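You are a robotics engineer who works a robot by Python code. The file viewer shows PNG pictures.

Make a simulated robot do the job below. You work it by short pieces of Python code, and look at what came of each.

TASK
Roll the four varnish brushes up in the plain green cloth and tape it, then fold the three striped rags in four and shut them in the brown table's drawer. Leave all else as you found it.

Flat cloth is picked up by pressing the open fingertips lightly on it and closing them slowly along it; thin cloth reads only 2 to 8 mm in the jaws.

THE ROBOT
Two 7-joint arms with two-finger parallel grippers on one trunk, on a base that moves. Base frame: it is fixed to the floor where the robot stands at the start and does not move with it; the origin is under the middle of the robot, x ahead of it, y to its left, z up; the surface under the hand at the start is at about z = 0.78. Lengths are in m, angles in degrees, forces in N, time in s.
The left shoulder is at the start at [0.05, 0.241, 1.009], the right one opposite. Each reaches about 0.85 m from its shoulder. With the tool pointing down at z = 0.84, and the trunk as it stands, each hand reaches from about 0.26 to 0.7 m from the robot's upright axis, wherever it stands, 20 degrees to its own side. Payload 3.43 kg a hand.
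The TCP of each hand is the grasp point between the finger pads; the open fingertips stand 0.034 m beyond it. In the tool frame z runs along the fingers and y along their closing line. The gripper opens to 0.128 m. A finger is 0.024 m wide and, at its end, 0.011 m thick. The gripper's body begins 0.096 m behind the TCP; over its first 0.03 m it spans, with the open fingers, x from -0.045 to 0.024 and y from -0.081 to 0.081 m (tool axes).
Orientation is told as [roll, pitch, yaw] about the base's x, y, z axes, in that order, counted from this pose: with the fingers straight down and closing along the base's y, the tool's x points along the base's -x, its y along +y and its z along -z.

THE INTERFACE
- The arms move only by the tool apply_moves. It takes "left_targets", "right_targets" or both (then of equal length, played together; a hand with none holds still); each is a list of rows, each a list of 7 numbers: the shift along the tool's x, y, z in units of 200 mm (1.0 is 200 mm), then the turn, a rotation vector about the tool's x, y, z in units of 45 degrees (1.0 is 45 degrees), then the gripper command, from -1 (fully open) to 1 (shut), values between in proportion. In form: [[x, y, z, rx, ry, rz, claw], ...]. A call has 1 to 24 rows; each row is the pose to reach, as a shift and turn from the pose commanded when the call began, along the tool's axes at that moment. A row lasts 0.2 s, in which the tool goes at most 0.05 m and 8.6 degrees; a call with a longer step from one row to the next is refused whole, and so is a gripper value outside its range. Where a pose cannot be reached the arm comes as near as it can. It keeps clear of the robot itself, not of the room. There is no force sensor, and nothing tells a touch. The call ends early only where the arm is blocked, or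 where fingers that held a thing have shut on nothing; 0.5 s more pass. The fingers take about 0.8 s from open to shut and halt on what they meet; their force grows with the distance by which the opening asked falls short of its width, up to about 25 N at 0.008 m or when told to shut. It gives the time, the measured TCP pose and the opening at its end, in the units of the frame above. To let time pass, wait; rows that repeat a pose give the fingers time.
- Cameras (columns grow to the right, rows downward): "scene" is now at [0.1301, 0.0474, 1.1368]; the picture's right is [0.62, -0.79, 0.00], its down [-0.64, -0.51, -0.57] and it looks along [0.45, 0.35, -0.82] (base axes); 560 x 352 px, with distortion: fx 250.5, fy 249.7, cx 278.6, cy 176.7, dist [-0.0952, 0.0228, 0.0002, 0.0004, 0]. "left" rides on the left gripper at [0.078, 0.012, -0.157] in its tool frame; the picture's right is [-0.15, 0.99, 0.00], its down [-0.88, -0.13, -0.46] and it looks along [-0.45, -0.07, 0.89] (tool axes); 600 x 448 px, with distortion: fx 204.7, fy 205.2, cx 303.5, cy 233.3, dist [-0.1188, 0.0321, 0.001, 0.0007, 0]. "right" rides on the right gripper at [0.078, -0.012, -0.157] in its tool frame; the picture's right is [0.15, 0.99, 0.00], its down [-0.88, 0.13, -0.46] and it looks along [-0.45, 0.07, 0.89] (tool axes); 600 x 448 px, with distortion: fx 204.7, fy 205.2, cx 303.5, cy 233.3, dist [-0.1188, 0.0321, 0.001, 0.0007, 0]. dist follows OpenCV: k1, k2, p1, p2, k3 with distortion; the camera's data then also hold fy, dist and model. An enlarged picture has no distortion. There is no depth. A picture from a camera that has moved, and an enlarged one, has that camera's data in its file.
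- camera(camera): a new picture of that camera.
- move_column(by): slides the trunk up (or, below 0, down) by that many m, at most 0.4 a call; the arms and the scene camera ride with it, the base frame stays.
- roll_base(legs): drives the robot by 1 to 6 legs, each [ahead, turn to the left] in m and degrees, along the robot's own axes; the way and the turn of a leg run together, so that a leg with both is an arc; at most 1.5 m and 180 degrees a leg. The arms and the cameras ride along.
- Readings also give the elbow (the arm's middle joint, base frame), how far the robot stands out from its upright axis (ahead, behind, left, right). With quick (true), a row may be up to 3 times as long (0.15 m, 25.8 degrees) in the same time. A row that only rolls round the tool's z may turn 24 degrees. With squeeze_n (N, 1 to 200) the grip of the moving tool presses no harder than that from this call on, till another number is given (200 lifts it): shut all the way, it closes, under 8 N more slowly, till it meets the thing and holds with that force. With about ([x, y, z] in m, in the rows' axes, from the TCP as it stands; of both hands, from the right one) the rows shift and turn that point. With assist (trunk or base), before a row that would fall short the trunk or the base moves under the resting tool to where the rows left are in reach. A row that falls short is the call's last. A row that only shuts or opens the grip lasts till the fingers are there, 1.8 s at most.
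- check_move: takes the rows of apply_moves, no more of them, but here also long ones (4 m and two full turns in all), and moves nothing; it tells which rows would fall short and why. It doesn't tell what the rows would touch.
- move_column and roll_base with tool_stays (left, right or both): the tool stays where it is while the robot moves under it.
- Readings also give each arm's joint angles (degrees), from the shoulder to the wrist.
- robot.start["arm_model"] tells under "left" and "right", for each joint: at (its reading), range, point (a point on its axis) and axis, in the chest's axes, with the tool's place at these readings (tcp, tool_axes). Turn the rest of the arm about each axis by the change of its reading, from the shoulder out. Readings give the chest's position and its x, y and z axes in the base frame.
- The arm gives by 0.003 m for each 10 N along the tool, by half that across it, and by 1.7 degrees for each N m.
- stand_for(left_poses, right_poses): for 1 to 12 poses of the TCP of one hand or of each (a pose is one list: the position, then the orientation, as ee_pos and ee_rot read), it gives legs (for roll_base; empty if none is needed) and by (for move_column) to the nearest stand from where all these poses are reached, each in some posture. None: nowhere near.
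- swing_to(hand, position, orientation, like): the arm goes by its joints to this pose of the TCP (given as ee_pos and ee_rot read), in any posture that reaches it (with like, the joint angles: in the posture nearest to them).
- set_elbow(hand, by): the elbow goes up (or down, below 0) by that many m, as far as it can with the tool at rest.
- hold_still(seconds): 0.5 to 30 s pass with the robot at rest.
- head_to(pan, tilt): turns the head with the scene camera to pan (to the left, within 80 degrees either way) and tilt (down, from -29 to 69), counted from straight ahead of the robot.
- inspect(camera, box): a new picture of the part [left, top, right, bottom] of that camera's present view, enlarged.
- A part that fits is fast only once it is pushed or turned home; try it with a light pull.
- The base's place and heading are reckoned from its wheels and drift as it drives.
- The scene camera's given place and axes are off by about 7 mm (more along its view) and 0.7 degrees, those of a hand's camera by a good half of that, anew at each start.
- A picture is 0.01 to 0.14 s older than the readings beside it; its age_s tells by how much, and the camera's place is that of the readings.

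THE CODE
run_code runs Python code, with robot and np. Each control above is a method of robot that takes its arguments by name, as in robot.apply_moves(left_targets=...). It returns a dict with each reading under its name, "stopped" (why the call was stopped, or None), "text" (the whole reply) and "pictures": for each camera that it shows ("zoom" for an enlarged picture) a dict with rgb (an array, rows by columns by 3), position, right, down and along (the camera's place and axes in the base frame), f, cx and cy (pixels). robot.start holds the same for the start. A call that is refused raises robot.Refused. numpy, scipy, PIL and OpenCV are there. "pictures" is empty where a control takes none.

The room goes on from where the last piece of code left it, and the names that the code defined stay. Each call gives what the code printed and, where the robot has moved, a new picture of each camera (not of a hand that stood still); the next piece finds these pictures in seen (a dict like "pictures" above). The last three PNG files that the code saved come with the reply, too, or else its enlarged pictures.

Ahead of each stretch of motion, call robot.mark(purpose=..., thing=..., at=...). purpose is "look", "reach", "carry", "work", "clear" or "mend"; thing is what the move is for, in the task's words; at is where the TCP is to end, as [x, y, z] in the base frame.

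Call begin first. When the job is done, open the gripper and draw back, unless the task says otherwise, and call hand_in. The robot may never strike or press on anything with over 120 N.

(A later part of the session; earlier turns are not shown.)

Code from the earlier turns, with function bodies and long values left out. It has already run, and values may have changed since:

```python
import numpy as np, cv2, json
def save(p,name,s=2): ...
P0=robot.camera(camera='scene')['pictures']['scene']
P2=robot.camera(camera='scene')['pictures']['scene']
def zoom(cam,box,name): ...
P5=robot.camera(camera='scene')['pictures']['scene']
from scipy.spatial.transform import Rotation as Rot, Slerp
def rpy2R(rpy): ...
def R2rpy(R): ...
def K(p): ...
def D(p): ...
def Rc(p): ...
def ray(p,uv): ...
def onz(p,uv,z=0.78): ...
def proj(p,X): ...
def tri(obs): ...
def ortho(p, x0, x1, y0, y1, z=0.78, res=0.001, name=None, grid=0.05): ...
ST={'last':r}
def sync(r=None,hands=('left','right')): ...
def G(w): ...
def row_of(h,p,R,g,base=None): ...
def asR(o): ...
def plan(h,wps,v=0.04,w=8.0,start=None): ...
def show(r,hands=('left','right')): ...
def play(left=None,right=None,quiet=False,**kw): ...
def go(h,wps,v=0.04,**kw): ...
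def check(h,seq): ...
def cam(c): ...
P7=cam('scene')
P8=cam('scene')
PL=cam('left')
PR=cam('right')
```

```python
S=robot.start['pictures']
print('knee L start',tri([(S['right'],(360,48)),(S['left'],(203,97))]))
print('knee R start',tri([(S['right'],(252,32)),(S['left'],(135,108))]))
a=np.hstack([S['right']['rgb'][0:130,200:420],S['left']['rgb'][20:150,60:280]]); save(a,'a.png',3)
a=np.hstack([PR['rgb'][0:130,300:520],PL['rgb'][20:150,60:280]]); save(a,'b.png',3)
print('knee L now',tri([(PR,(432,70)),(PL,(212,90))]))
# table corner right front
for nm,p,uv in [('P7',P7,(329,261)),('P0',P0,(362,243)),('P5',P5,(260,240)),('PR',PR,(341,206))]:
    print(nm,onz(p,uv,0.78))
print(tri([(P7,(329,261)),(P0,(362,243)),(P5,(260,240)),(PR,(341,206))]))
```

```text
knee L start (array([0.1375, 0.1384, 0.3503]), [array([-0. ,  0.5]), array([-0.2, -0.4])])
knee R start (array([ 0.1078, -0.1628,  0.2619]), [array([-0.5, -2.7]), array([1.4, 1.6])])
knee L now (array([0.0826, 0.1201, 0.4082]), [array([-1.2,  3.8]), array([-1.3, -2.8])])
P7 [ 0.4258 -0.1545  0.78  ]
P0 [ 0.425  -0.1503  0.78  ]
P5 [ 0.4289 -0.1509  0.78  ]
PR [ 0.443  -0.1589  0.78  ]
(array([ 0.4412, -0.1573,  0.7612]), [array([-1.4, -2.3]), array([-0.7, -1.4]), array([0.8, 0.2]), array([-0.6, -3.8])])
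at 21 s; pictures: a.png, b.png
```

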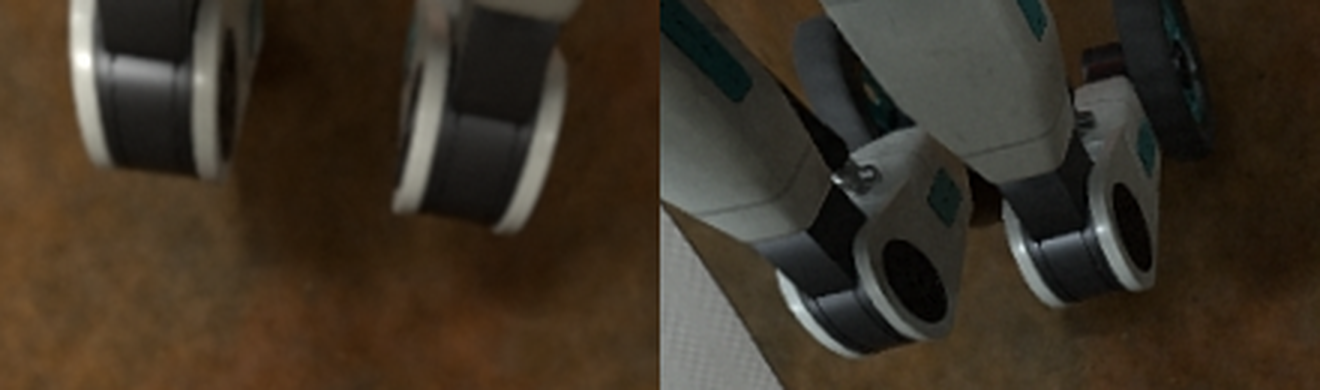

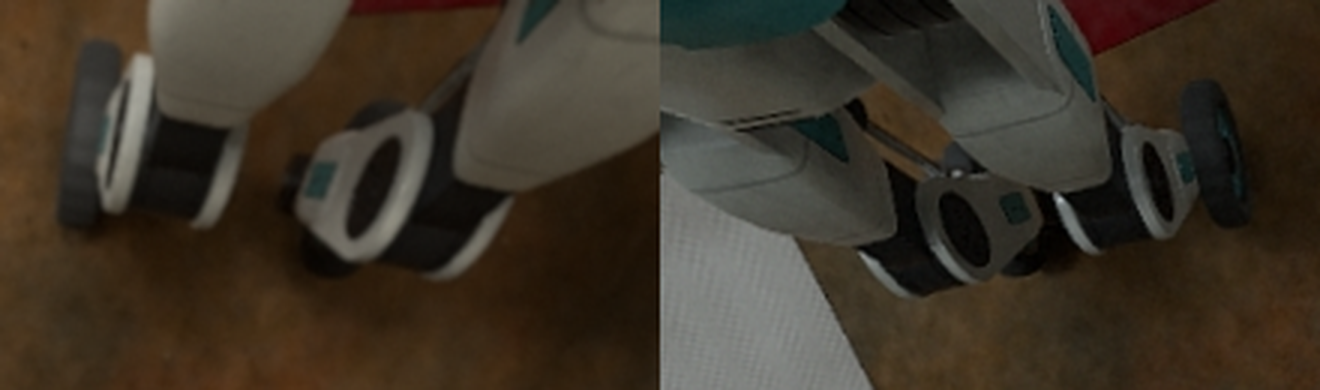

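```python
from scipy.optimize import least_squares
AM=robot.start['arm_model']
def fk(h,q,all=False):
    m=AM[h]; T=np.eye(4); pts=[]
    for i in range(7):
        a=np.array(m['axis'][i],float); a/=np.linalg.norm(a); p=np.array(m['point'][i],float)
        pts.append((T@np.r_[p,1])[:3])
        Ti=np.eye(4); Ti[:3,:3]=Rot.from_rotvec(a*np.radians(q[i]-m['at'][i])).as_matrix(); Ti[:3,3]=p-Ti[:3,:3]@p
        T=T@Ti
    P=(T@np.r_[m['tcp'],1])[:3]; R=T[:3,:3]@np.array(m['tool_axes']).T
    return (P,R,pts) if all else (P,R)
def chest(r=None):
    r=r or ST['last']; return np.array(r['chest position'],float),np.array(r['chest axes'],float).T
def ik(h,p,R,q0,ch=None,wq=0.0003):
    c,Rc_=ch or chest(); pl=Rc_.T@(np.array(p)-c); Rl=Rc_.T@asR(R)
    lo,hi=np.array(AM[h]['range']).T; q0=np.clip(np.array(q0,float),lo+1.01,hi-1.01)
    def f(q):
        P,Rr=fk(h,q); return np.r_[(P-pl)*10,Rot.from_matrix(Rl.T@Rr).as_rotvec()*2,(q-q0)*wq]
    s=least_squares(f,q0,bounds=(lo+1,hi-1)); P,Rr=fk(h,s.x)
    return s.x,np.linalg.norm(P-pl),np.degrees(Rot.from_matrix(Rl.T@Rr).magnitude())
r=ST['last']; print(fk('right',r['right_joint angles']))
# belly tangents
for p,uv in [(PL,(18,52)),(PL,(45,55)),(PL,(75,72)),(PL,(100,92)),(PL,(170,78)),(PR,(462,68)),(PR,(530,35)),(PR,(570,5))]:
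    d=ray(p,uv); o=p['position']
    print(uv,[np.round(o+d*(y-o[1])/d[1],3) for y in (0.12,0.0)])
```

```text
(array([ 0.3991, -0.2401, -0.2094]), array([[-1.    , -0.0021,  0.001 ],
       [-0.0021,  1.    ,  0.0035],
       [-0.0009,  0.0035, -1.    ]]))
(18, 52) [array([0.16 , 0.12 , 0.984]), array([ 0.109, -0.   ,  0.872])]
(45, 55) [array([0.151, 0.12 , 0.959]), array([0.098, 0.   , 0.837])]
(75, 72) [array([0.158, 0.12 , 0.935]), array([ 0.107, -0.   ,  0.804])]
(100, 92) [array([0.177, 0.12 , 0.912]), array([ 0.132, -0.   ,  0.773])]
(170, 78) [array([0.108, 0.12 , 0.68 ]), array([ 0.037, -0.   ,  0.453])]
(462, 68) [array([0.105, 0.12 , 0.558]), array([0.175, 0.   , 0.752])]
(530, 35) [array([0.103, 0.12 , 0.706]), array([0.174, 0.   , 0.852])]
(570, 5) [array([0.093, 0.12 , 0.739]), array([0.167, 0.   , 0.874])]
at 21 s; pictures: none, as the robot has not moved
```

```python
robot.mark(purpose="reach",thing="varnish brushes",at=[0.63,-0.175,0.92])
r=robot.head_to(pan=0,tilt=52)
r=robot.roll_base(legs=[[0.195,7.4]]); print(r['text'])
r=robot.move_column(by=-0.08); ST['last']=r; sync(r); print(r['text'])
P9=cam('scene'); save(P9,'a.png'); PR9=cam('right'); PL9=cam('left')
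```

```text
clock: 24.6
left_ee_pos: [0.5102, 0.4817, 1.1232]
left_ee_rot: [0.1, -0.1, 7.2]
left_opening: 0.1281
left_joint angles: [-5.3, 117.8, 13.4, 106.0, 118.4, -88.9, 20.4]
left_elbow: [0.213, 0.533, 1.355]
right_ee_pos: [0.6209, -0.1755, 1.0]
right_ee_rot: [0.0, 0.0, 7.1]
right_opening: 0.1281
right_joint angles: [93.1, 57.3, -88.3, 117.6, -86.6, 92.9, -119.5]
right_elbow: [0.488, -0.445, 1.219]
trunk travel left (down, up): [-0.38, 0.021]
robot x, y, heading: [0.1925, 0.0141, 7.0]
stands out: [0.45, 0.28, 0.58, 0.55]
chest position: [0.1949, 0.0132, 1.209]
chest axes: [[0.9923, 0.1241, -0.0006], [-0.1241, 0.9923, -0.0001], [0.0006, 0.0001, 1.0]]
head pan, tilt: [0.1, 52.1]
clock: 26.2
left_ee_pos: [0.51, 0.4816, 1.0442]
left_ee_rot: [0.1, -0.2, 7.2]
left_opening: 0.1281
left_joint angles: [-5.2, 117.6, 13.4, 106.1, 118.3, -88.9, 20.4]
left_elbow: [0.213, 0.533, 1.275]
right_ee_pos: [0.6208, -0.1755, 0.9207]
right_ee_rot: [0.1, 0.0, 7.1]
right_opening: 0.1281
right_joint angles: [92.8, 57.3, -88.1, 117.7, -86.7, 93.0, -119.5]
right_elbow: [0.488, -0.445, 1.139]
trunk travel left (down, up): [-0.3, 0.101]
robot x, y, heading: [0.193, 0.0142, 7.0]
stands out: [0.44, 0.28, 0.58, 0.55]
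chest position: [0.1948, 0.0131, 1.1299]
chest axes: [[0.9922, 0.1243, 0.0001], [-0.1243, 0.9922, 0.0], [-0.0001, 0.0, 1.0]]
head pan, tilt: [0.1, 52.1]
at 26 s; pictures: scene, right, left, a.png
```

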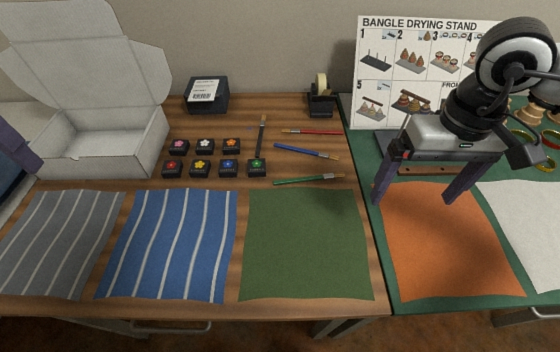

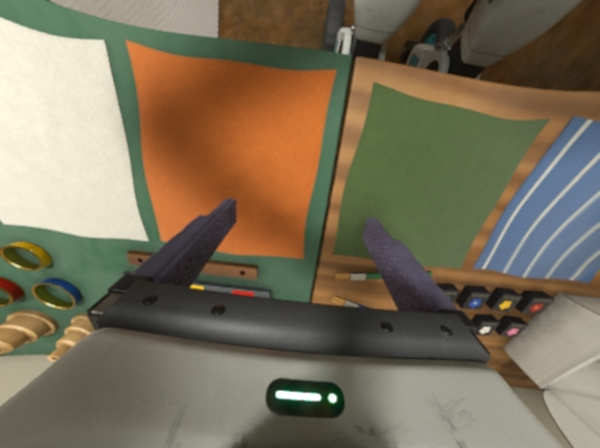

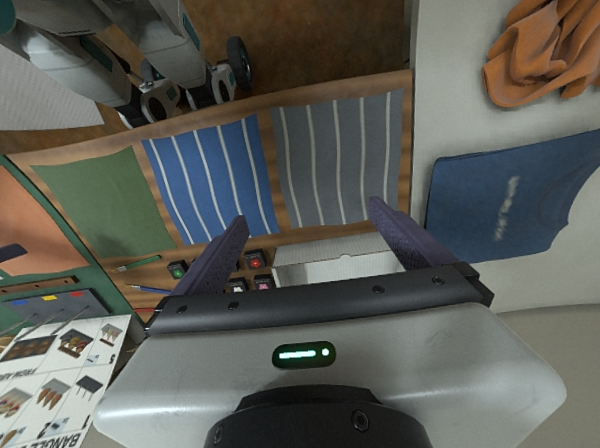

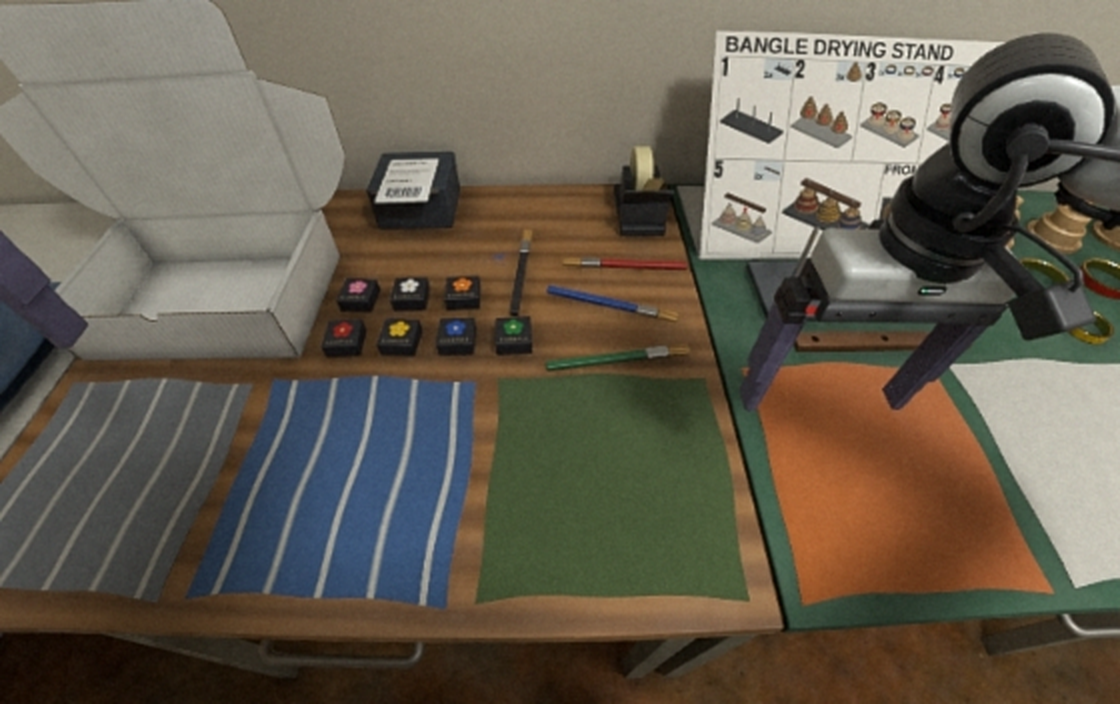

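```python
CORR={'scene':np.zeros(6),'left':np.zeros(6),'right':np.zeros(6)}
def cor(p,c,x=None):
    x=CORR[c] if x is None else x
    q=dict(p); R=Rc(p)
    q['position']=np.array(p['position'])+R.T@x[:3]
    Rn=Rot.from_rotvec(x[3:]).as_matrix()@R
    q['right'],q['down'],q['along']=Rn; return q
def patch(p,X,hw=0.022,res=0.0007):
    return ortho(p,X[0]-hw,X[0]+hw,X[1]-hw,X[1]+hw,z=X[2],res=res,grid=0)
feat_px=[(239,300),(374,300),(352,189),(249,188),(223,303),(95,298),(136,190),(237,191),(79,299),(126,192),(38,191),(401,302),(527,296),(371,185),(107,297),(133,297),(160,297),(186,299),(212,301),(147,190),(167,189),(187,188),(207,190),(227,191),(391,315)]
feat=[onz(P9,uv,0.778) for uv in feat_px]
views=[('scene',P9,1),('right',PR9,1),('left',PL9,1),('scene',P7,0),('scene',P0,0),('scene',P2,0),('scene',S['scene'],0),('scene',P5,0),('right',PR,0),('right',S['right'],0),('left',PL,0),('left',S['left'],0)]
def match(ref,p,X,hw=0.018,sw=0.045,res=0.0007):
    T=ref; I=patch(p,X,sw,res)
    def nm(a): 
        a=a.astype(np.float32); return cv2.GaussianBlur(a,(0,0),1.5)
    m=cv2.matchTemplate(nm(I),nm(T),cv2.TM_CCOEFF_NORMED); _,s,_,loc=cv2.minMaxLoc(m)
    dx=-(loc[1]*res+hw-sw); dy=-(loc[0]*res+hw-sw)
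    return proj(p,X+np.array([dx,dy,0]))[0],s
obs=[]
for j,X in enumerate(feat):
    ref=patch(P9,X,0.018)
    for i,(c,p,od) in enumerate(views):
        uv=proj(p,X)[0]; H,W=p['rgb'].shape[:2]
        if not(12<uv[0]<W-12 and 12<uv[1]<H-12): continue
        uv2,s=match(ref,p,X)
        if s>0.9: obs.append((i,j,uv2))
print(len(obs),[sum(o[0]==i for o in obs) for i in range(len(views))])
def odo(X,o):
    c=np.array([0.193,0.014,0]); return Rot.from_rotvec([0,0,o[2]]).as_matrix()@(X-c)+c+np.array([o[0],o[1],0])
names=['scene','left','right']
def res(x):
    cs={n:x[6*k:6*k+6] for k,n in enumerate(names)}; z=x[18]; o=x[19:22]; F=x[22:].reshape(-1,2)
    cp=[cor(p,c,cs[c]) for c,p,od in views]; out=[]
    for i,j,uv in obs:
        X=np.r_[F[j],z]
        if not views[i][2]: X=odo(X,o)
        out+=list((proj(cp[i],X)[0]-uv)/0.5)
    for n in names:
        k=1 if n=='scene' else 0.55
        out+=list(cs[n][:3]/(0.005*k))+list(cs[n][3:]/(np.radians(0.5)*k))
    out+=list(o/np.array([0.004,0.004,0.008])); out+=list((F-np.array(feat)[:,:2]).ravel()/0.05)
    return np.array(out)
x0=np.r_[np.zeros(18),0.778,0,0,0,np.array(feat)[:,:2].ravel()]
s=least_squares(res,x0,loss='soft_l1',x_scale=0.001)
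x=s.x
for k,n in enumerate(names): print(n,x[6*k:6*k+3],np.degrees(x[6*k+3:6*k+6]))
print('z',x[18],'odo',x[19:22]); rr=res(x)[:2*len(obs)]*0.5; print('rms',np.sqrt(np.mean(rr**2)),np.median(abs(rr)))
cov=np.linalg.inv(s.jac.T@s.jac); print('sd z',np.sqrt(cov[18,18]))
print(x[22:].reshape(-1,2))
```

```text
171 [25, 12, 16, 23, 15, 16, 15, 5, 11, 7, 22, 4]
scene [-0.001  -0.0021 -0.0045] [-0.8845  0.051  -0.0515]
left [-0.0007  0.001  -0.0111] [ 0.1431  0.2469 -0.1625]
right [ 0.0022 -0.0026  0.0017] [-0.0347  0.3999 -0.2928]
z 0.7817000441130856 odo [-0.0002  0.0003  0.0027]
rms 2.0965432454272634 0.1290381020956204
sd z 0.0013299232578272042
[[ 0.435   0.1174]
 [ 0.4639 -0.1271]
 [ 0.7125 -0.0983]
 [ 0.6858  0.1491]
 [ 0.4257  0.1442]
 [ 0.395   0.3877]
 [ 0.6434  0.4231]
 [ 0.6731  0.1743]
 [ 0.3883  0.4176]
 [ 0.6341  0.4468]
 [ 0.6047  0.6892]
 [ 0.4652 -0.1768]
 [ 0.4971 -0.4264]
 [ 0.7314 -0.1457]
 [ 0.4007  0.3651]
 [ 0.4091  0.315 ]
 [ 0.4176  0.2633]
 [ 0.4221  0.2138]
 [ 0.4258  0.1652]
 [ 0.6475  0.3953]
 [ 0.6569  0.3461]
 [ 0.6661  0.2982]
 [ 0.6663  0.2474]
 [ 0.6698  0.1983]
 [ 0.4408 -0.1548]]
at 26 s; pictures: none, as the robot has not moved
```

```python
for k,n in enumerate(names): CORR[n]=x[6*k:6*k+6].copy()
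FEAT=x[22:].reshape(-1,2).copy()
def cam(c): return cor(robot.camera(camera=c)['pictures'][c],c)
def zoom(c,box,name=None,s=1):
    p=robot.inspect(camera=c,box=[int(b) for b in box])['pictures']['zoom']
    # correction is in the parent camera's axes
    par=robot.camera(camera=c)['pictures'][c]; Rp=Rc(par); xx=CORR[c]
    Wd=Rp.T@Rot.from_rotvec(xx[3:]).as_matrix().T@Rp
    q=dict(p); q['position']=np.array(p['position'])+Rp.T@xx[:3]
    for k in ('right','down','along'): q[k]=Wd@np.array(p[k])
    if name: save(q,name,s)
    return q
Zb=zoom('scene',[245,108,355,190],'a.png',2)
print({k:v for k,v in Zb.items() if k!='rgb'})
ortho(Zb,0.68,1.0,-0.12,0.22,z=0.788,res=0.0004,name='b.png',grid=0.02)
Zr=zoom('right',[320,255,400,315],'c.png',1)
```

```text
{'position': array([0.3424, 0.0327, 1.2663]), 'right': array([ 0.1253, -0.9921, -0.0012]), 'down': array([-0.7735, -0.0968, -0.6265]), 'along': array([ 0.6216,  0.0796, -0.7794]), 'f': 1049.8, 'cx': 188.4, 'cy': 293.4, 'age_s': 0.112}
at 26 s; pictures: a.png, b.png, c.png
```

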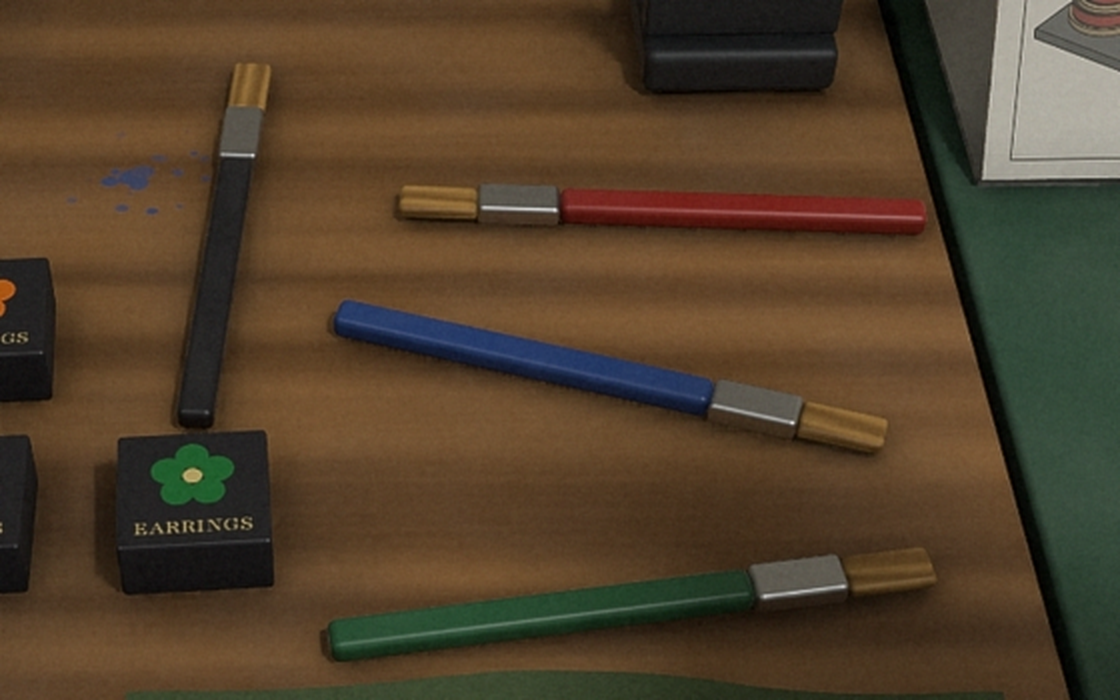

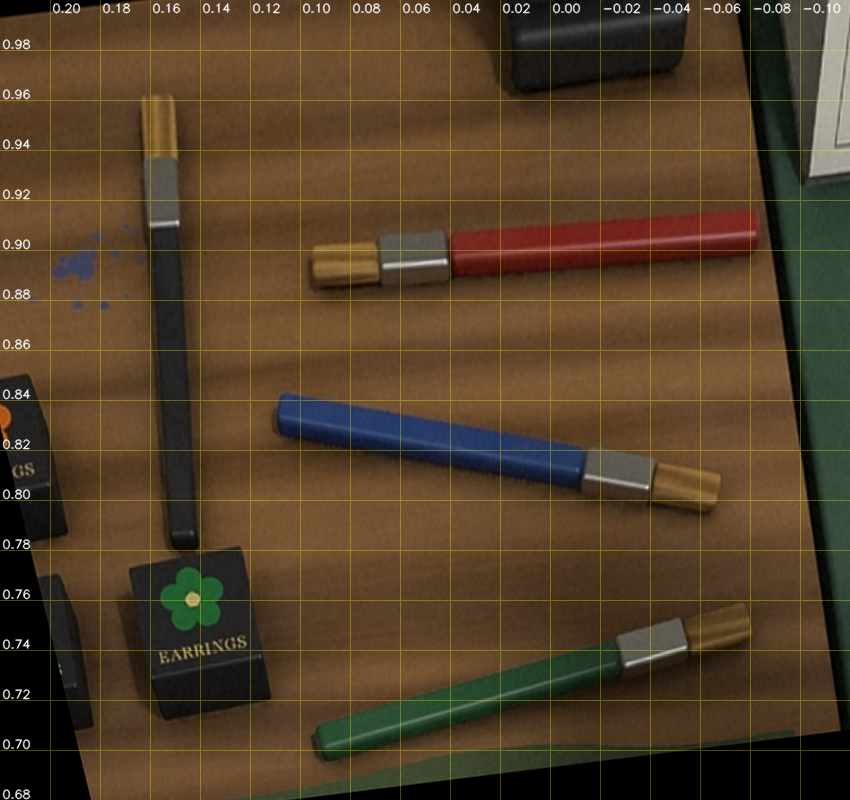

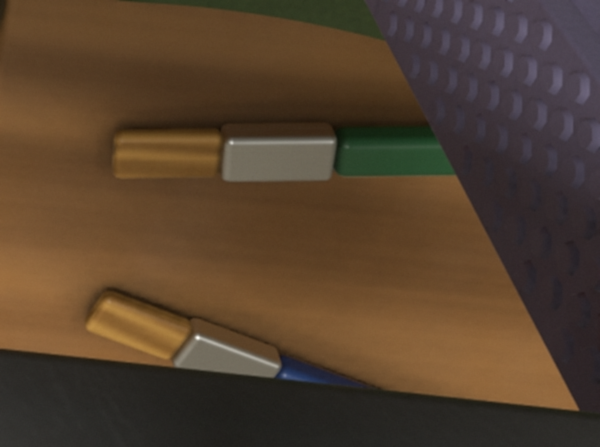

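```python
TH=7.3; U=np.array([np.cos(np.radians(TH)),np.sin(np.radians(TH)),0]); V=np.array([-U[1],U[0],0]); O=np.array([0.4408,-0.1548,0]); ZT=0.781
def W(u,v,z=ZT): return O+U*u+V*v+np.array([0,0,z])
def T(p): d=np.array(p)-O; return np.array([d@U,d@V,p[2]])
print(np.array([T(np.r_[f,ZT]) for f in FEAT[:14]])[:,:2])
def tool(yaw,lean=0,lean_dir=0):
    # fingers point 'lean' degrees from straight down toward world heading lean_dir
    ax=np.array([np.sin(np.radians(lean_dir)),-np.cos(np.radians(lean_dir)),0])
    return Rot.from_rotvec(ax*np.radians(lean)).as_matrix()@rpy2R([0,0,yaw])
print(tool(0,20,0)[:,2])
r=ST['last']; qR=r['right_joint angles']; qL=r['left_joint angles']
def chest_at(x,y,hd,z): return np.array([x,y,z]),Rot.from_euler('z',hd,degrees=True).as_matrix()
for hd in (7.1,14,18,22):
  for z in (1.13,1.06):
    ch=chest_at(0.1948,0.0131,hd,z)
    q,e,a=ik('right',[0.902,-0.005,0.8165],tool(-86),qR,ch); print(hd,z,'red',q.round(),round(e,4),round(a,1))
for h,v,yaw in (('right',0.08,-82.7),('left',0.22,-82.7)):
    s=plan(h,[dict(p=W(0.04,v,0.86),o=tool(yaw)),dict(p=W(0.04,v,0.816))]); check(h,s)
Zt=zoom('scene',[295,65,350,125],'a.png',2)
```

```text
[[ 0.0288  0.2707]
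 [ 0.0264  0.0246]
 [ 0.2767  0.0216]
 [ 0.2816  0.2703]
 [ 0.023   0.2985]
 [ 0.0235  0.5439]
 [ 0.2744  0.5474]
 [ 0.2722  0.2969]
 [ 0.0206  0.5744]
 [ 0.2682  0.5722]
 [ 0.2698  0.8164]
 [ 0.0214 -0.0249]
 [ 0.0213 -0.2766]
 [ 0.2894 -0.0279]]
[ 0.342   0.     -0.9397]
7.1 1.13 red [ 83.  -8. -92.   8. -91.  75. -71.] 0.0245 8.0
7.1 1.06 red [ 89.  -8. -91.   8. -90.  82. -71.] 0.0221 7.4
14 1.13 red [ 83.  -1. -91.   8. -90.  79. -71.] 0.0117 3.9
14 1.06 red [ 89.  -1. -91.   8. -89.  86. -71.] 0.0095 3.2
18 1.13 red [ 83.   3. -91.   8. -90.  81. -71.] 0.0045 1.5
18 1.06 red [ 89.   4. -91.   8. -89.  88. -71.] 0.0024 0.8
22 1.13 red [ 83.  16. -91.  24. -90.  82. -64.] 0.0001 0.0
22 1.06 red [ 89.  18. -91.  29. -90.  89. -61.] 0.0001 0.0
CHECK right every row is in reach
CHECK left left hand would fall short: row 10, 11, 12, 13, 14 (row 10: joint 1, 2 at its end (1 is at the shoulder); short by 0.023 m and 4.0 degrees; another posture of the arm reaches the last pose; with assist the robot looks for a place from which the rows are in reach)
at 26 s; pictures: scene, a.png
```

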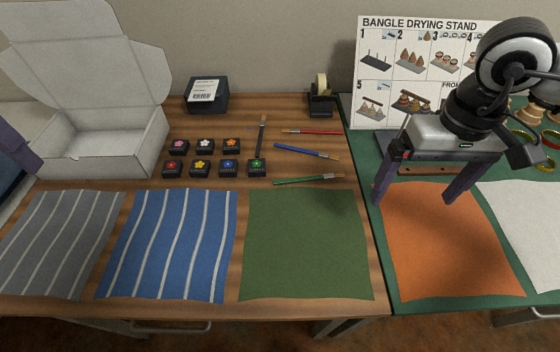

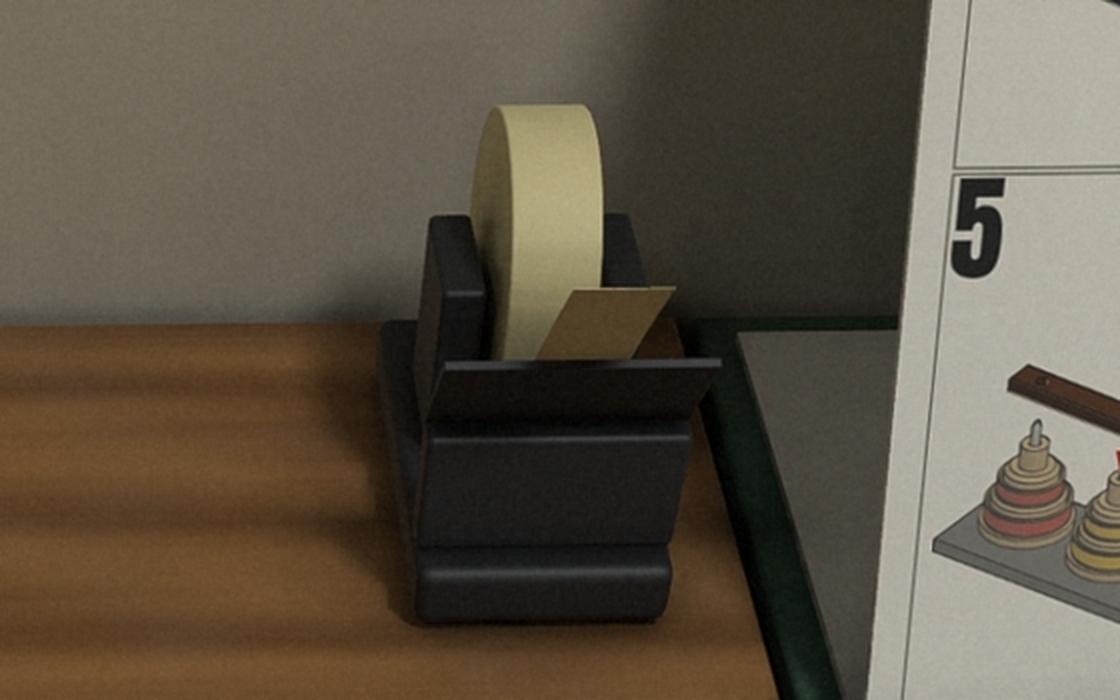

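```python
ZD=Zt
def smooth(h,pts,v=0.04,w=8.0,r=0.03,start=None):
    """polyline through waypoints with rounded corners"""
    return plan(h,pts,v=v,w=w,start=start)
robot.mark(purpose="reach",thing="red varnish brush",at=[0.904,0.003,0.8165])
r=robot.roll_base(legs=[[0.0,15.5]]); ST['last']=r; sync(r); print(r['robot x, y, heading'],r['chest position'])
s=plan('right',[dict(p=[0.86,-0.005,0.90],o=tool(-86),g=G(0.04)),dict(p=[0.9035,0.003,0.862],v=0.03)])
check('right',s)
r=play(right=s)
PRa=cam('right'); Za=zoom('right',[220,130,400,265],'a.png')
print(proj(Za,[[0.9039,0.006,0.789],[0.9016,0.038,0.789],[0.9102,-0.083,0.789]]))
```

```text
[0.1949, 0.0168, 21.9] [0.1946, 0.0132, 1.1299]
CHECK right every row is in reach
t=31.6 stopped=None
 right pos [0.9024, 0.0027, 0.8621] rot [-0.2, 0.1, -86.1] open 0.0403 joints [86.9, 14.7, -89.8, 23.4, -90.4, 87.2, -63.3] elbow [0.636, -0.133, 1.114]
[[281.7301 250.8869]
 [294.6473 162.9276]
 [252.6282 447.5097]]
at 32 s; pictures: scene, right, left, a.png
```

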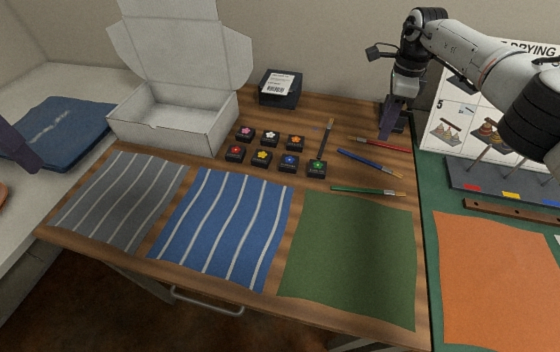

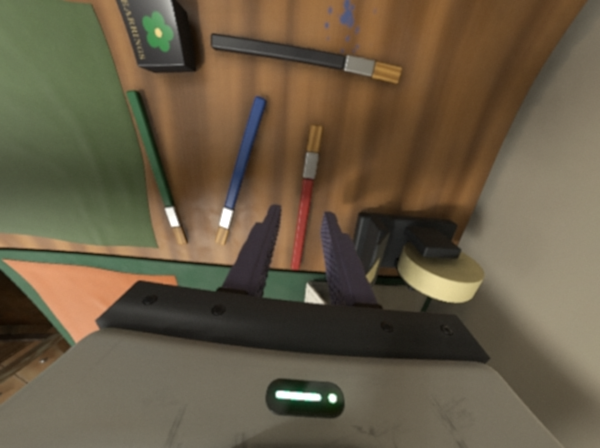

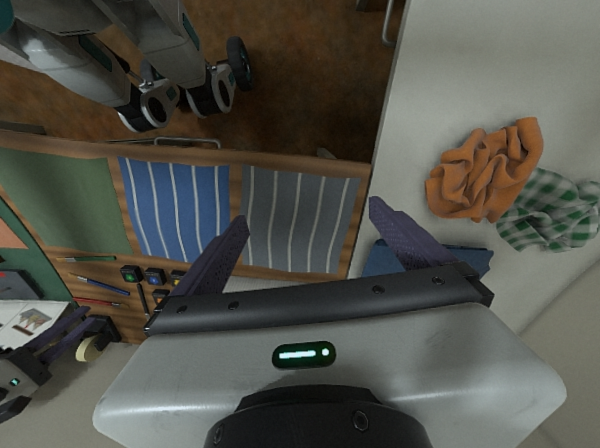

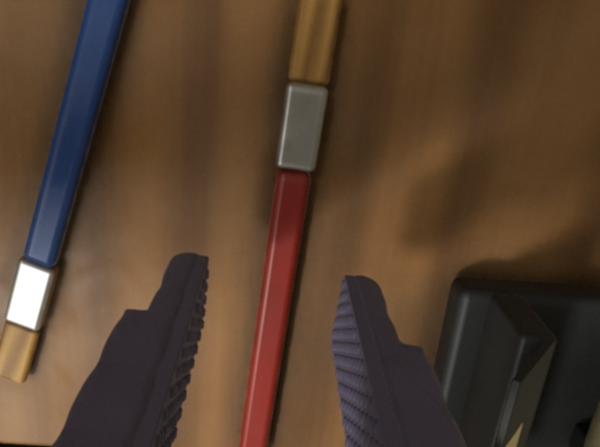

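```python
def tp(h,loc,r=None):
    r=r or ST['last']; return np.array(r[h+'_ee_pos'])+(rpy2R(r[h+'_ee_rot'])@np.array(loc,float).T).T
print(proj(Za,tp('right',[[0.012,-0.02,0.034],[0.012,0.02,0.034],[0.012,-0.031,0.034],[0.012,0.031,0.034],[0.012,0.02,0.0]])))
ZD2=zoom('right',[335,195,495,315],'a.png',2)
ZD3=zoom('left',[55,300,135,375],'b.png',1)
ortho(PRa,0.66,1.0,-0.12,0.22,z=0.789,res=0.0004,name='c.png',grid=0.02)
```

```text
[[214.9309 255.1134]
 [343.6514 272.5602]
 [178.9861 250.2414]
 [378.513  277.2854]
 [354.8663 318.5782]]
at 32 s; pictures: a.png, b.png, c.png
```

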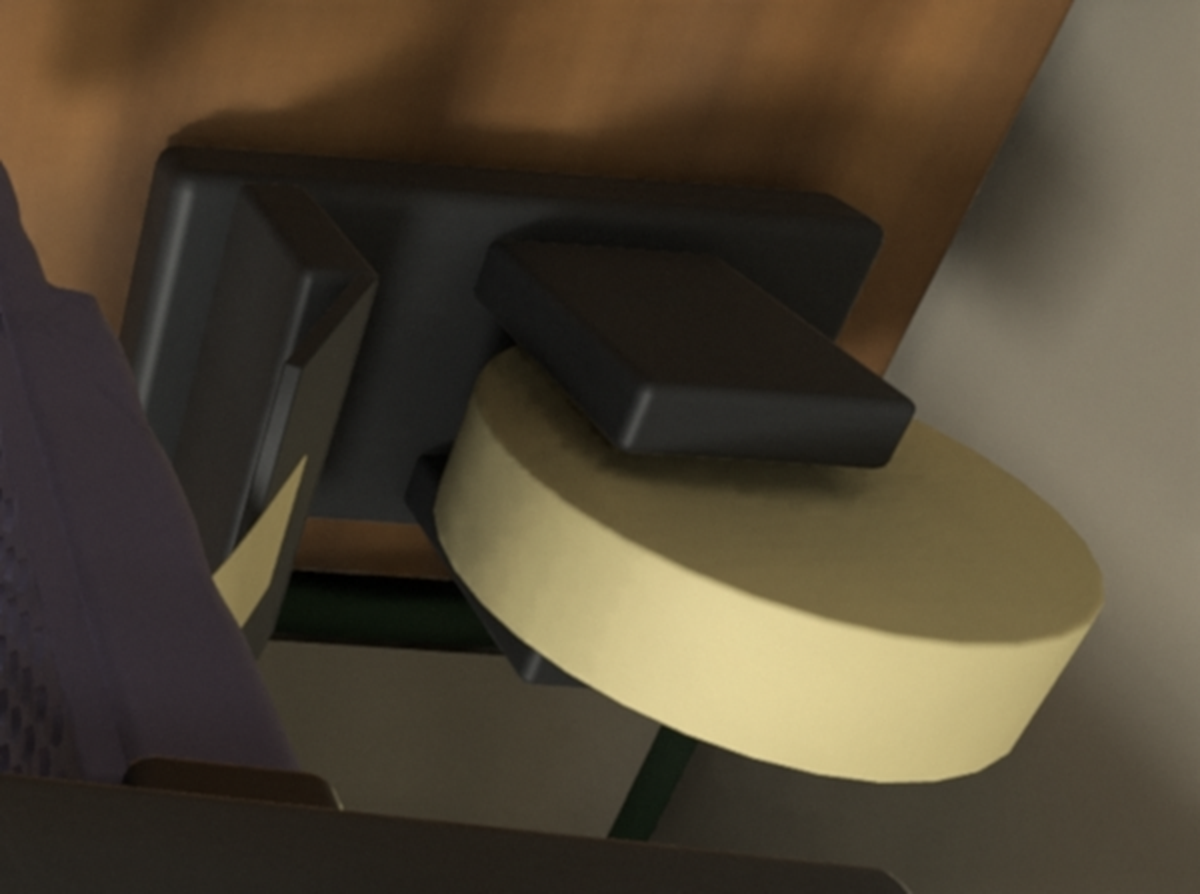

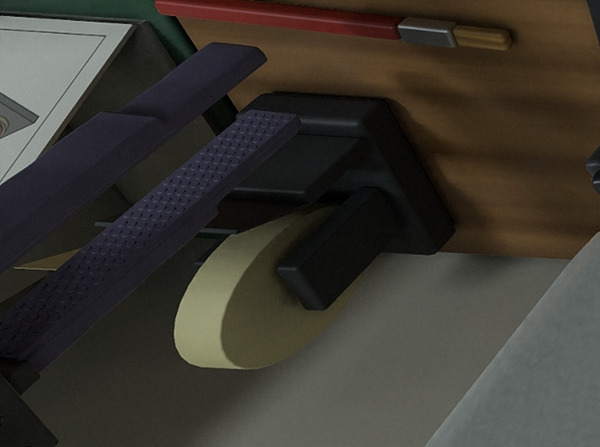

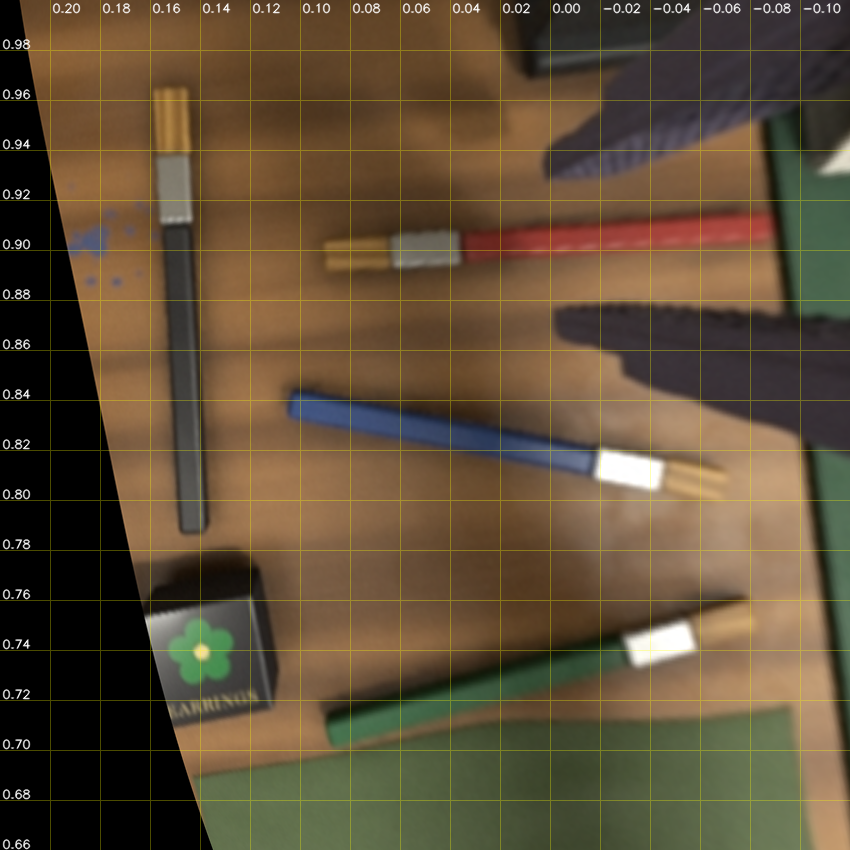

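```python
Zs=zoom('scene',[325,145,415,205],'a.png',2)
Zr=zoom('right',[150,170,270,260],'b.png',2)
print('blade corner',tri([(ZD,(223,180.5)),(ZD2,(144,182))]))
print('tab',tri([(ZD,(287,144.5)),(ZD3,(14,266))]))
print('tab root',tri([(ZD,(268,180)),(ZD2,(152,229))]))
```

```text
blade corner (array([0.9638, 0.0132, 0.8696]), [array([ 3.6, -2.9]), array([-1.8, -8.9])])
tab (array([ 0.9095, -0.0097,  0.9232]), [array([-0.2, -0.9]), array([ 0.8, -0.9])])
tab root (array([ 0.9779, -0.0077,  0.8605]), [array([-1.2,  0.6]), array([0.5, 2.3])])
at 32 s; pictures: a.png, b.png
```

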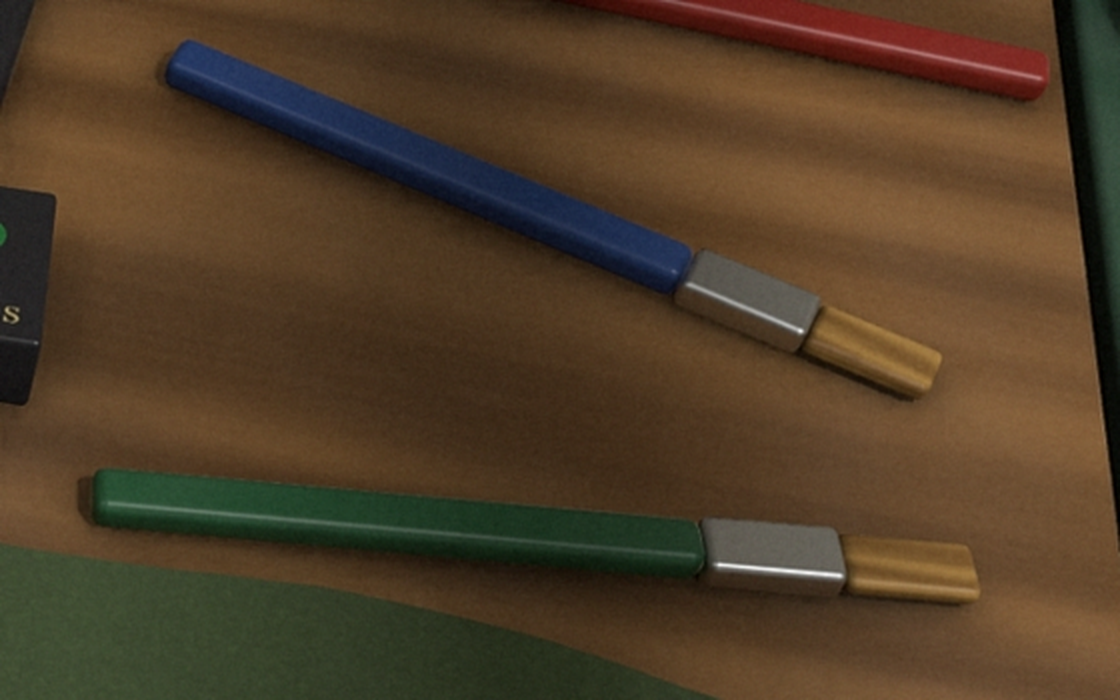

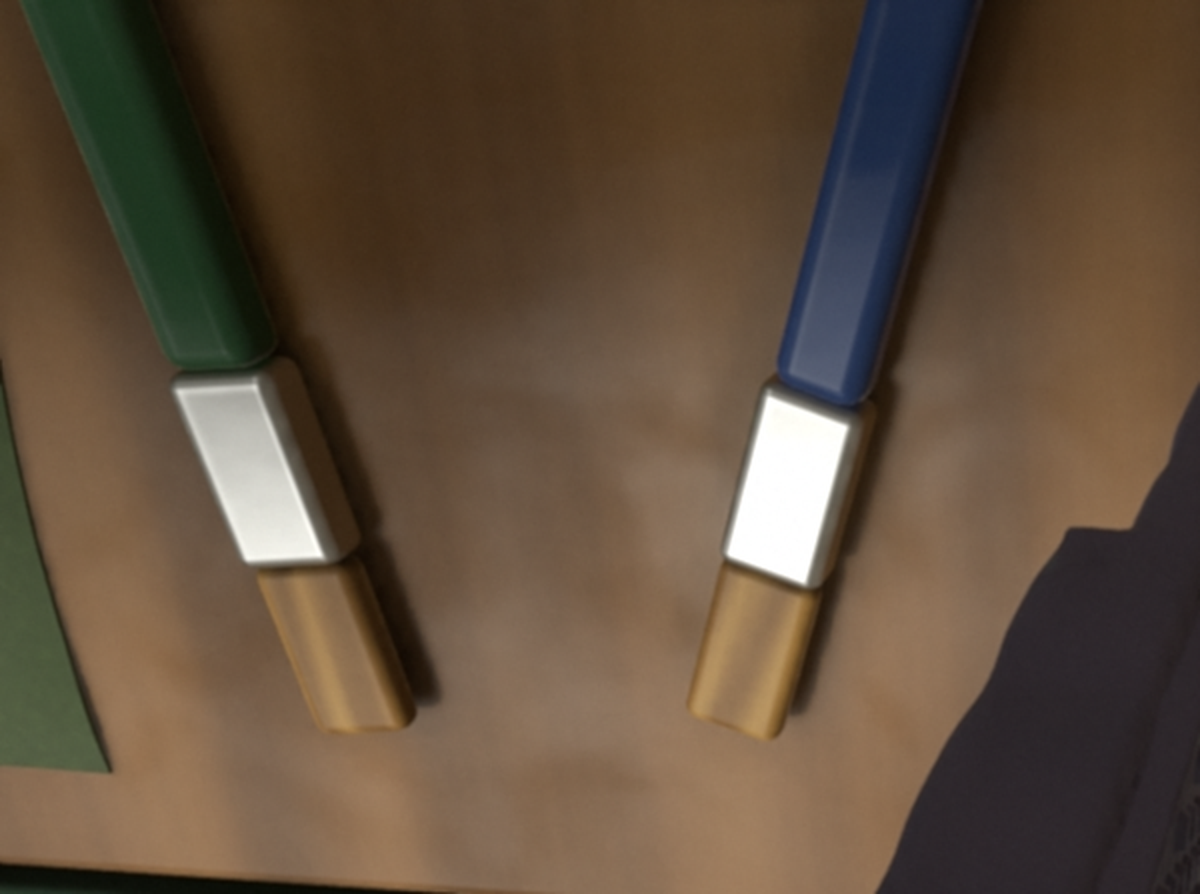

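```python
Zs=zoom('scene',[365,80,435,145],'a.png',2)
ZD4=zoom('left',[45,315,105,365],'b.png',2)
ZD5=zoom('right',[290,225,400,310],'c.png',2)
```

```text
at 32 s; pictures: a.png, b.png, c.png
```

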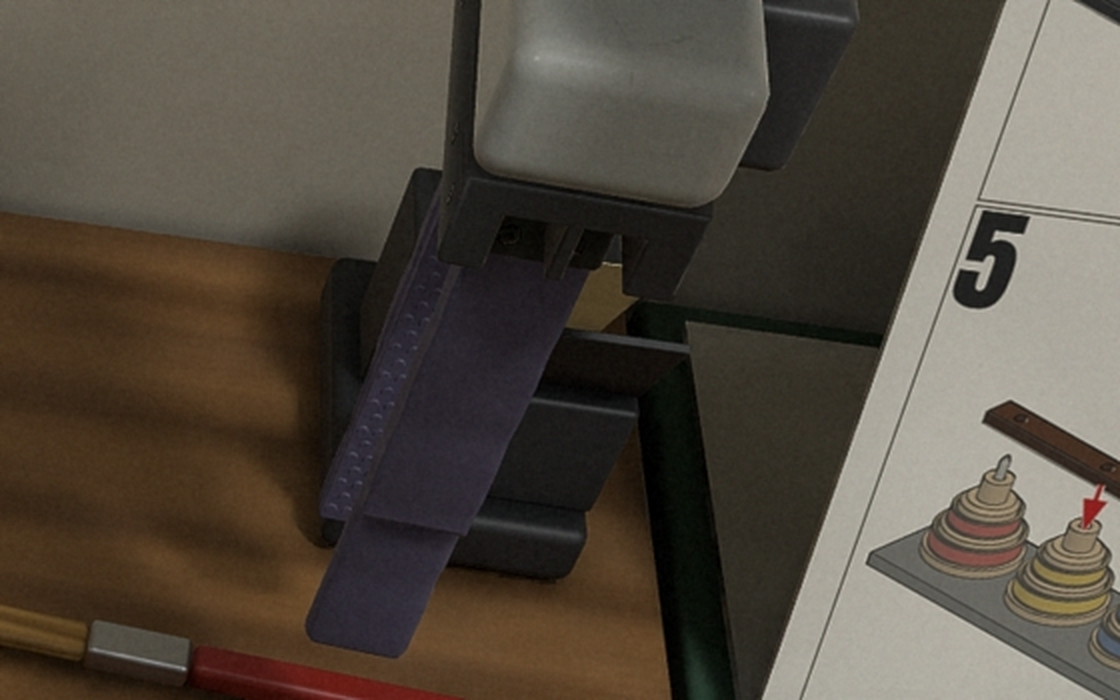

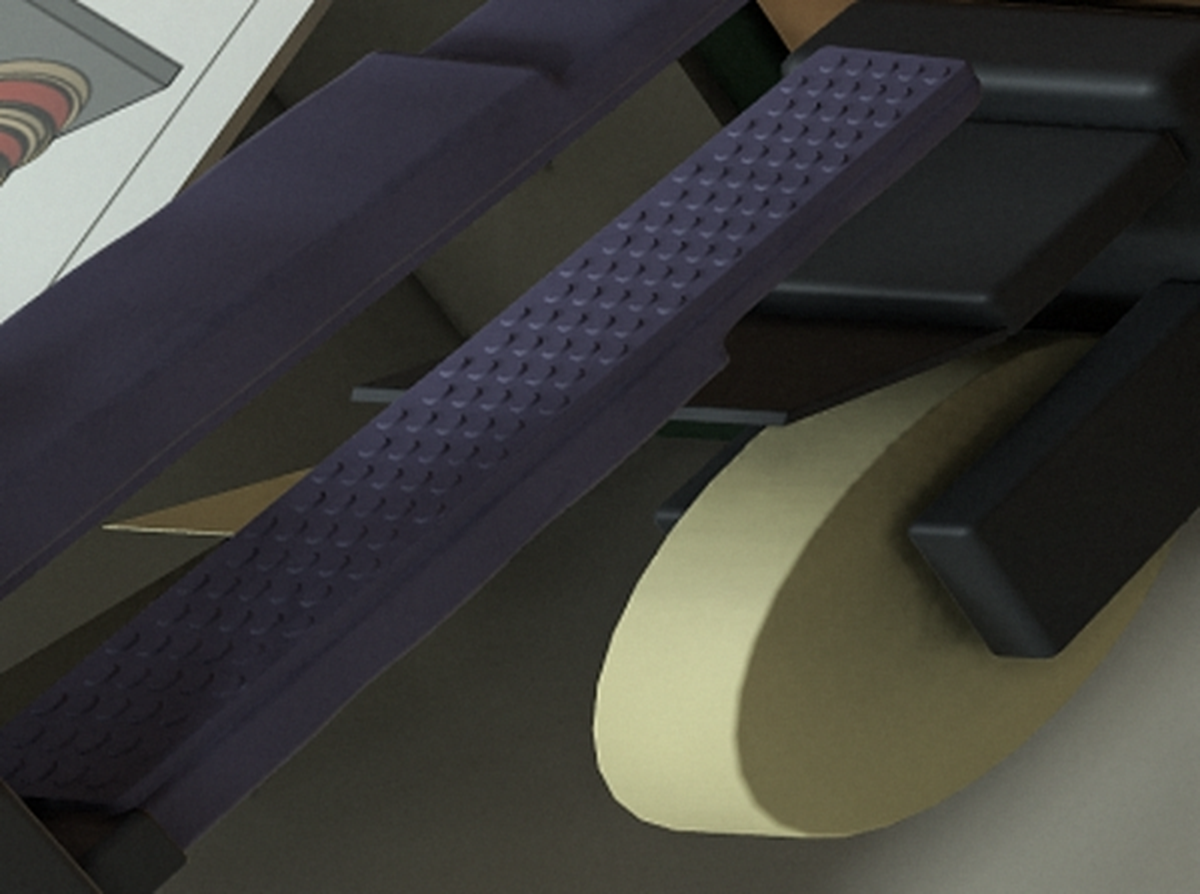

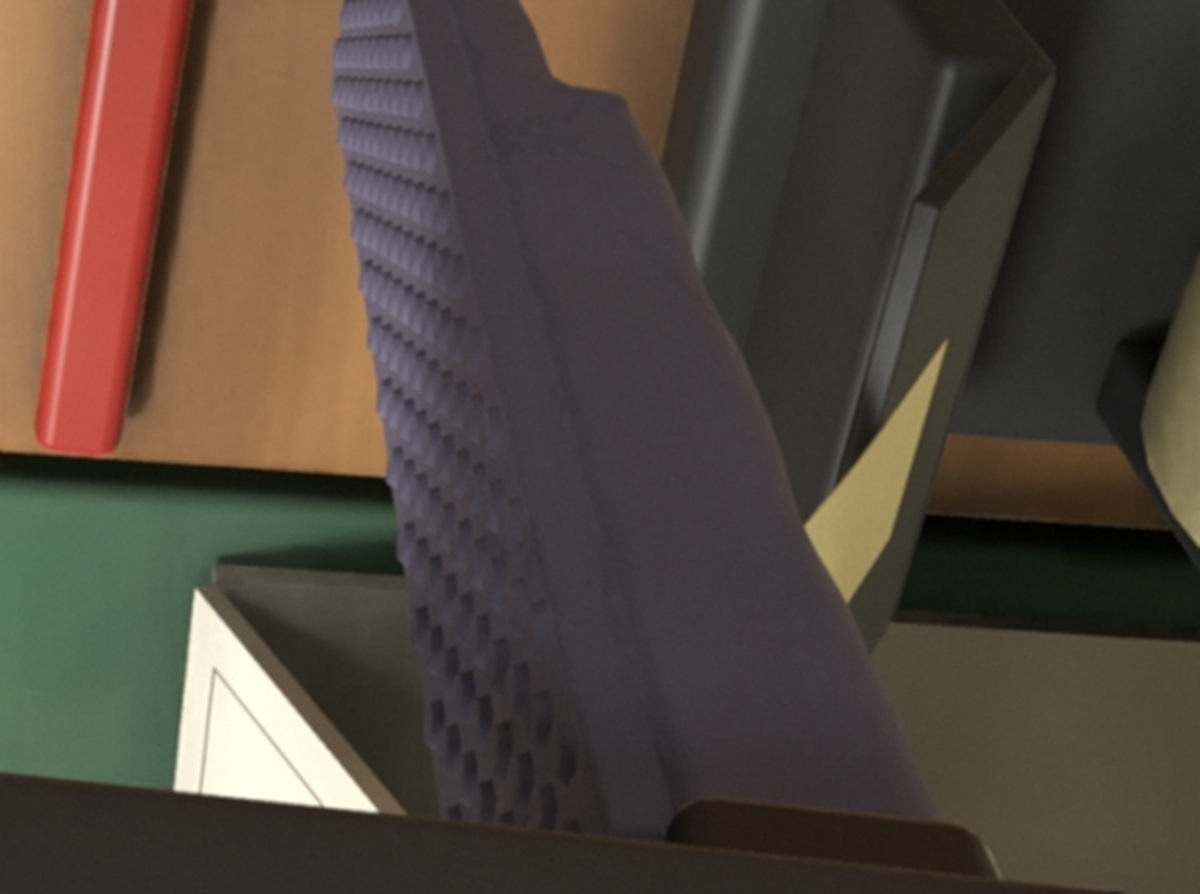

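```python
print('tab tip R',tri([(ZD,(337.5,143.5)),(ZD4,(52,263.5))]))
print('blade R',tri([(ZD,(360,180.5)),(ZD4,(176,197)),(Zs,(345,174))]))
print('blade L',tri([(ZD,(223,180.5)),(ZD4,(394,209)),(ZD5,(463,102))]))
print('blade L',tri([(ZD4,(394,209)),(ZD5,(463,102))]))
print('finger tip in left cam',proj(ZD4,tp('right',[[0.012,0.02,0.034],[-0.012,0.02,0.034]])),'seen (485,30),(412,23)')
print('finger tip in scene',proj(Zs,tp('right',[[0.012,-0.031,0.034],[-0.012,-0.031,0.034]])),'seen (152,320),(200,329)')
```

```text
tab tip R (array([ 0.9375, -0.0345,  0.9096]), [array([-0.2, -3. ]), array([ 3.4, -4.9])])
blade R (array([ 0.9739, -0.0568,  0.8679]), [array([ 7.2, -1.5]), array([ 2.2, -6.8]), array([-7.6, -3.7])])
blade L (array([0.9648, 0.0132, 0.8693]), [array([ 3.5, -3.4]), array([-0.1, -1.3]), array([ -1.2, -14.6])])
blade L (array([0.9669, 0.0109, 0.8683]), [array([-2.4, -1.1]), array([ 4.3, -3.3])])
finger tip in left cam [[490.3497  19.0263]
 [416.5142  11.2382]] seen (485,30),(412,23)
finger tip in scene [[148.9578 319.2814]
 [197.7191 329.359 ]] seen (152,320),(200,329)
at 32 s; pictures: none, as the robot has not moved
```

```python
s=plan('right',[dict(p=[0.9015,0.020,0.845],g=G(0.032),v=0.02),dict(p=[0.9015,0.020,0.8168],v=0.015)])
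check('right',s)
r=play(right=s)
r=go('right',[dict(g=1.0,gnow=True)])
Za=zoom('right',[240,150,380,280],'a.png')
```

```text
CHECK right every row is in reach
t=32.9 stopped=None
 right pos [0.8993, 0.0191, 0.8167] rot [-0.1, 0.1, -86.1] open 0.0322 joints [83.8, 7.2, -98.3, 11.4, -82.3, 82.2, -67.8] elbow [0.624, -0.094, 1.091]
t=33.8 stopped=None
 right pos [0.8992, 0.0193, 0.8169] rot [-0.1, 0.1, -86.1] open 0.0110 joints [83.8, 7.2, -98.2, 11.5, -82.3, 82.2, -67.8] elbow [0.624, -0.094, 1.091]
at 34 s; pictures: scene, right, a.png
```

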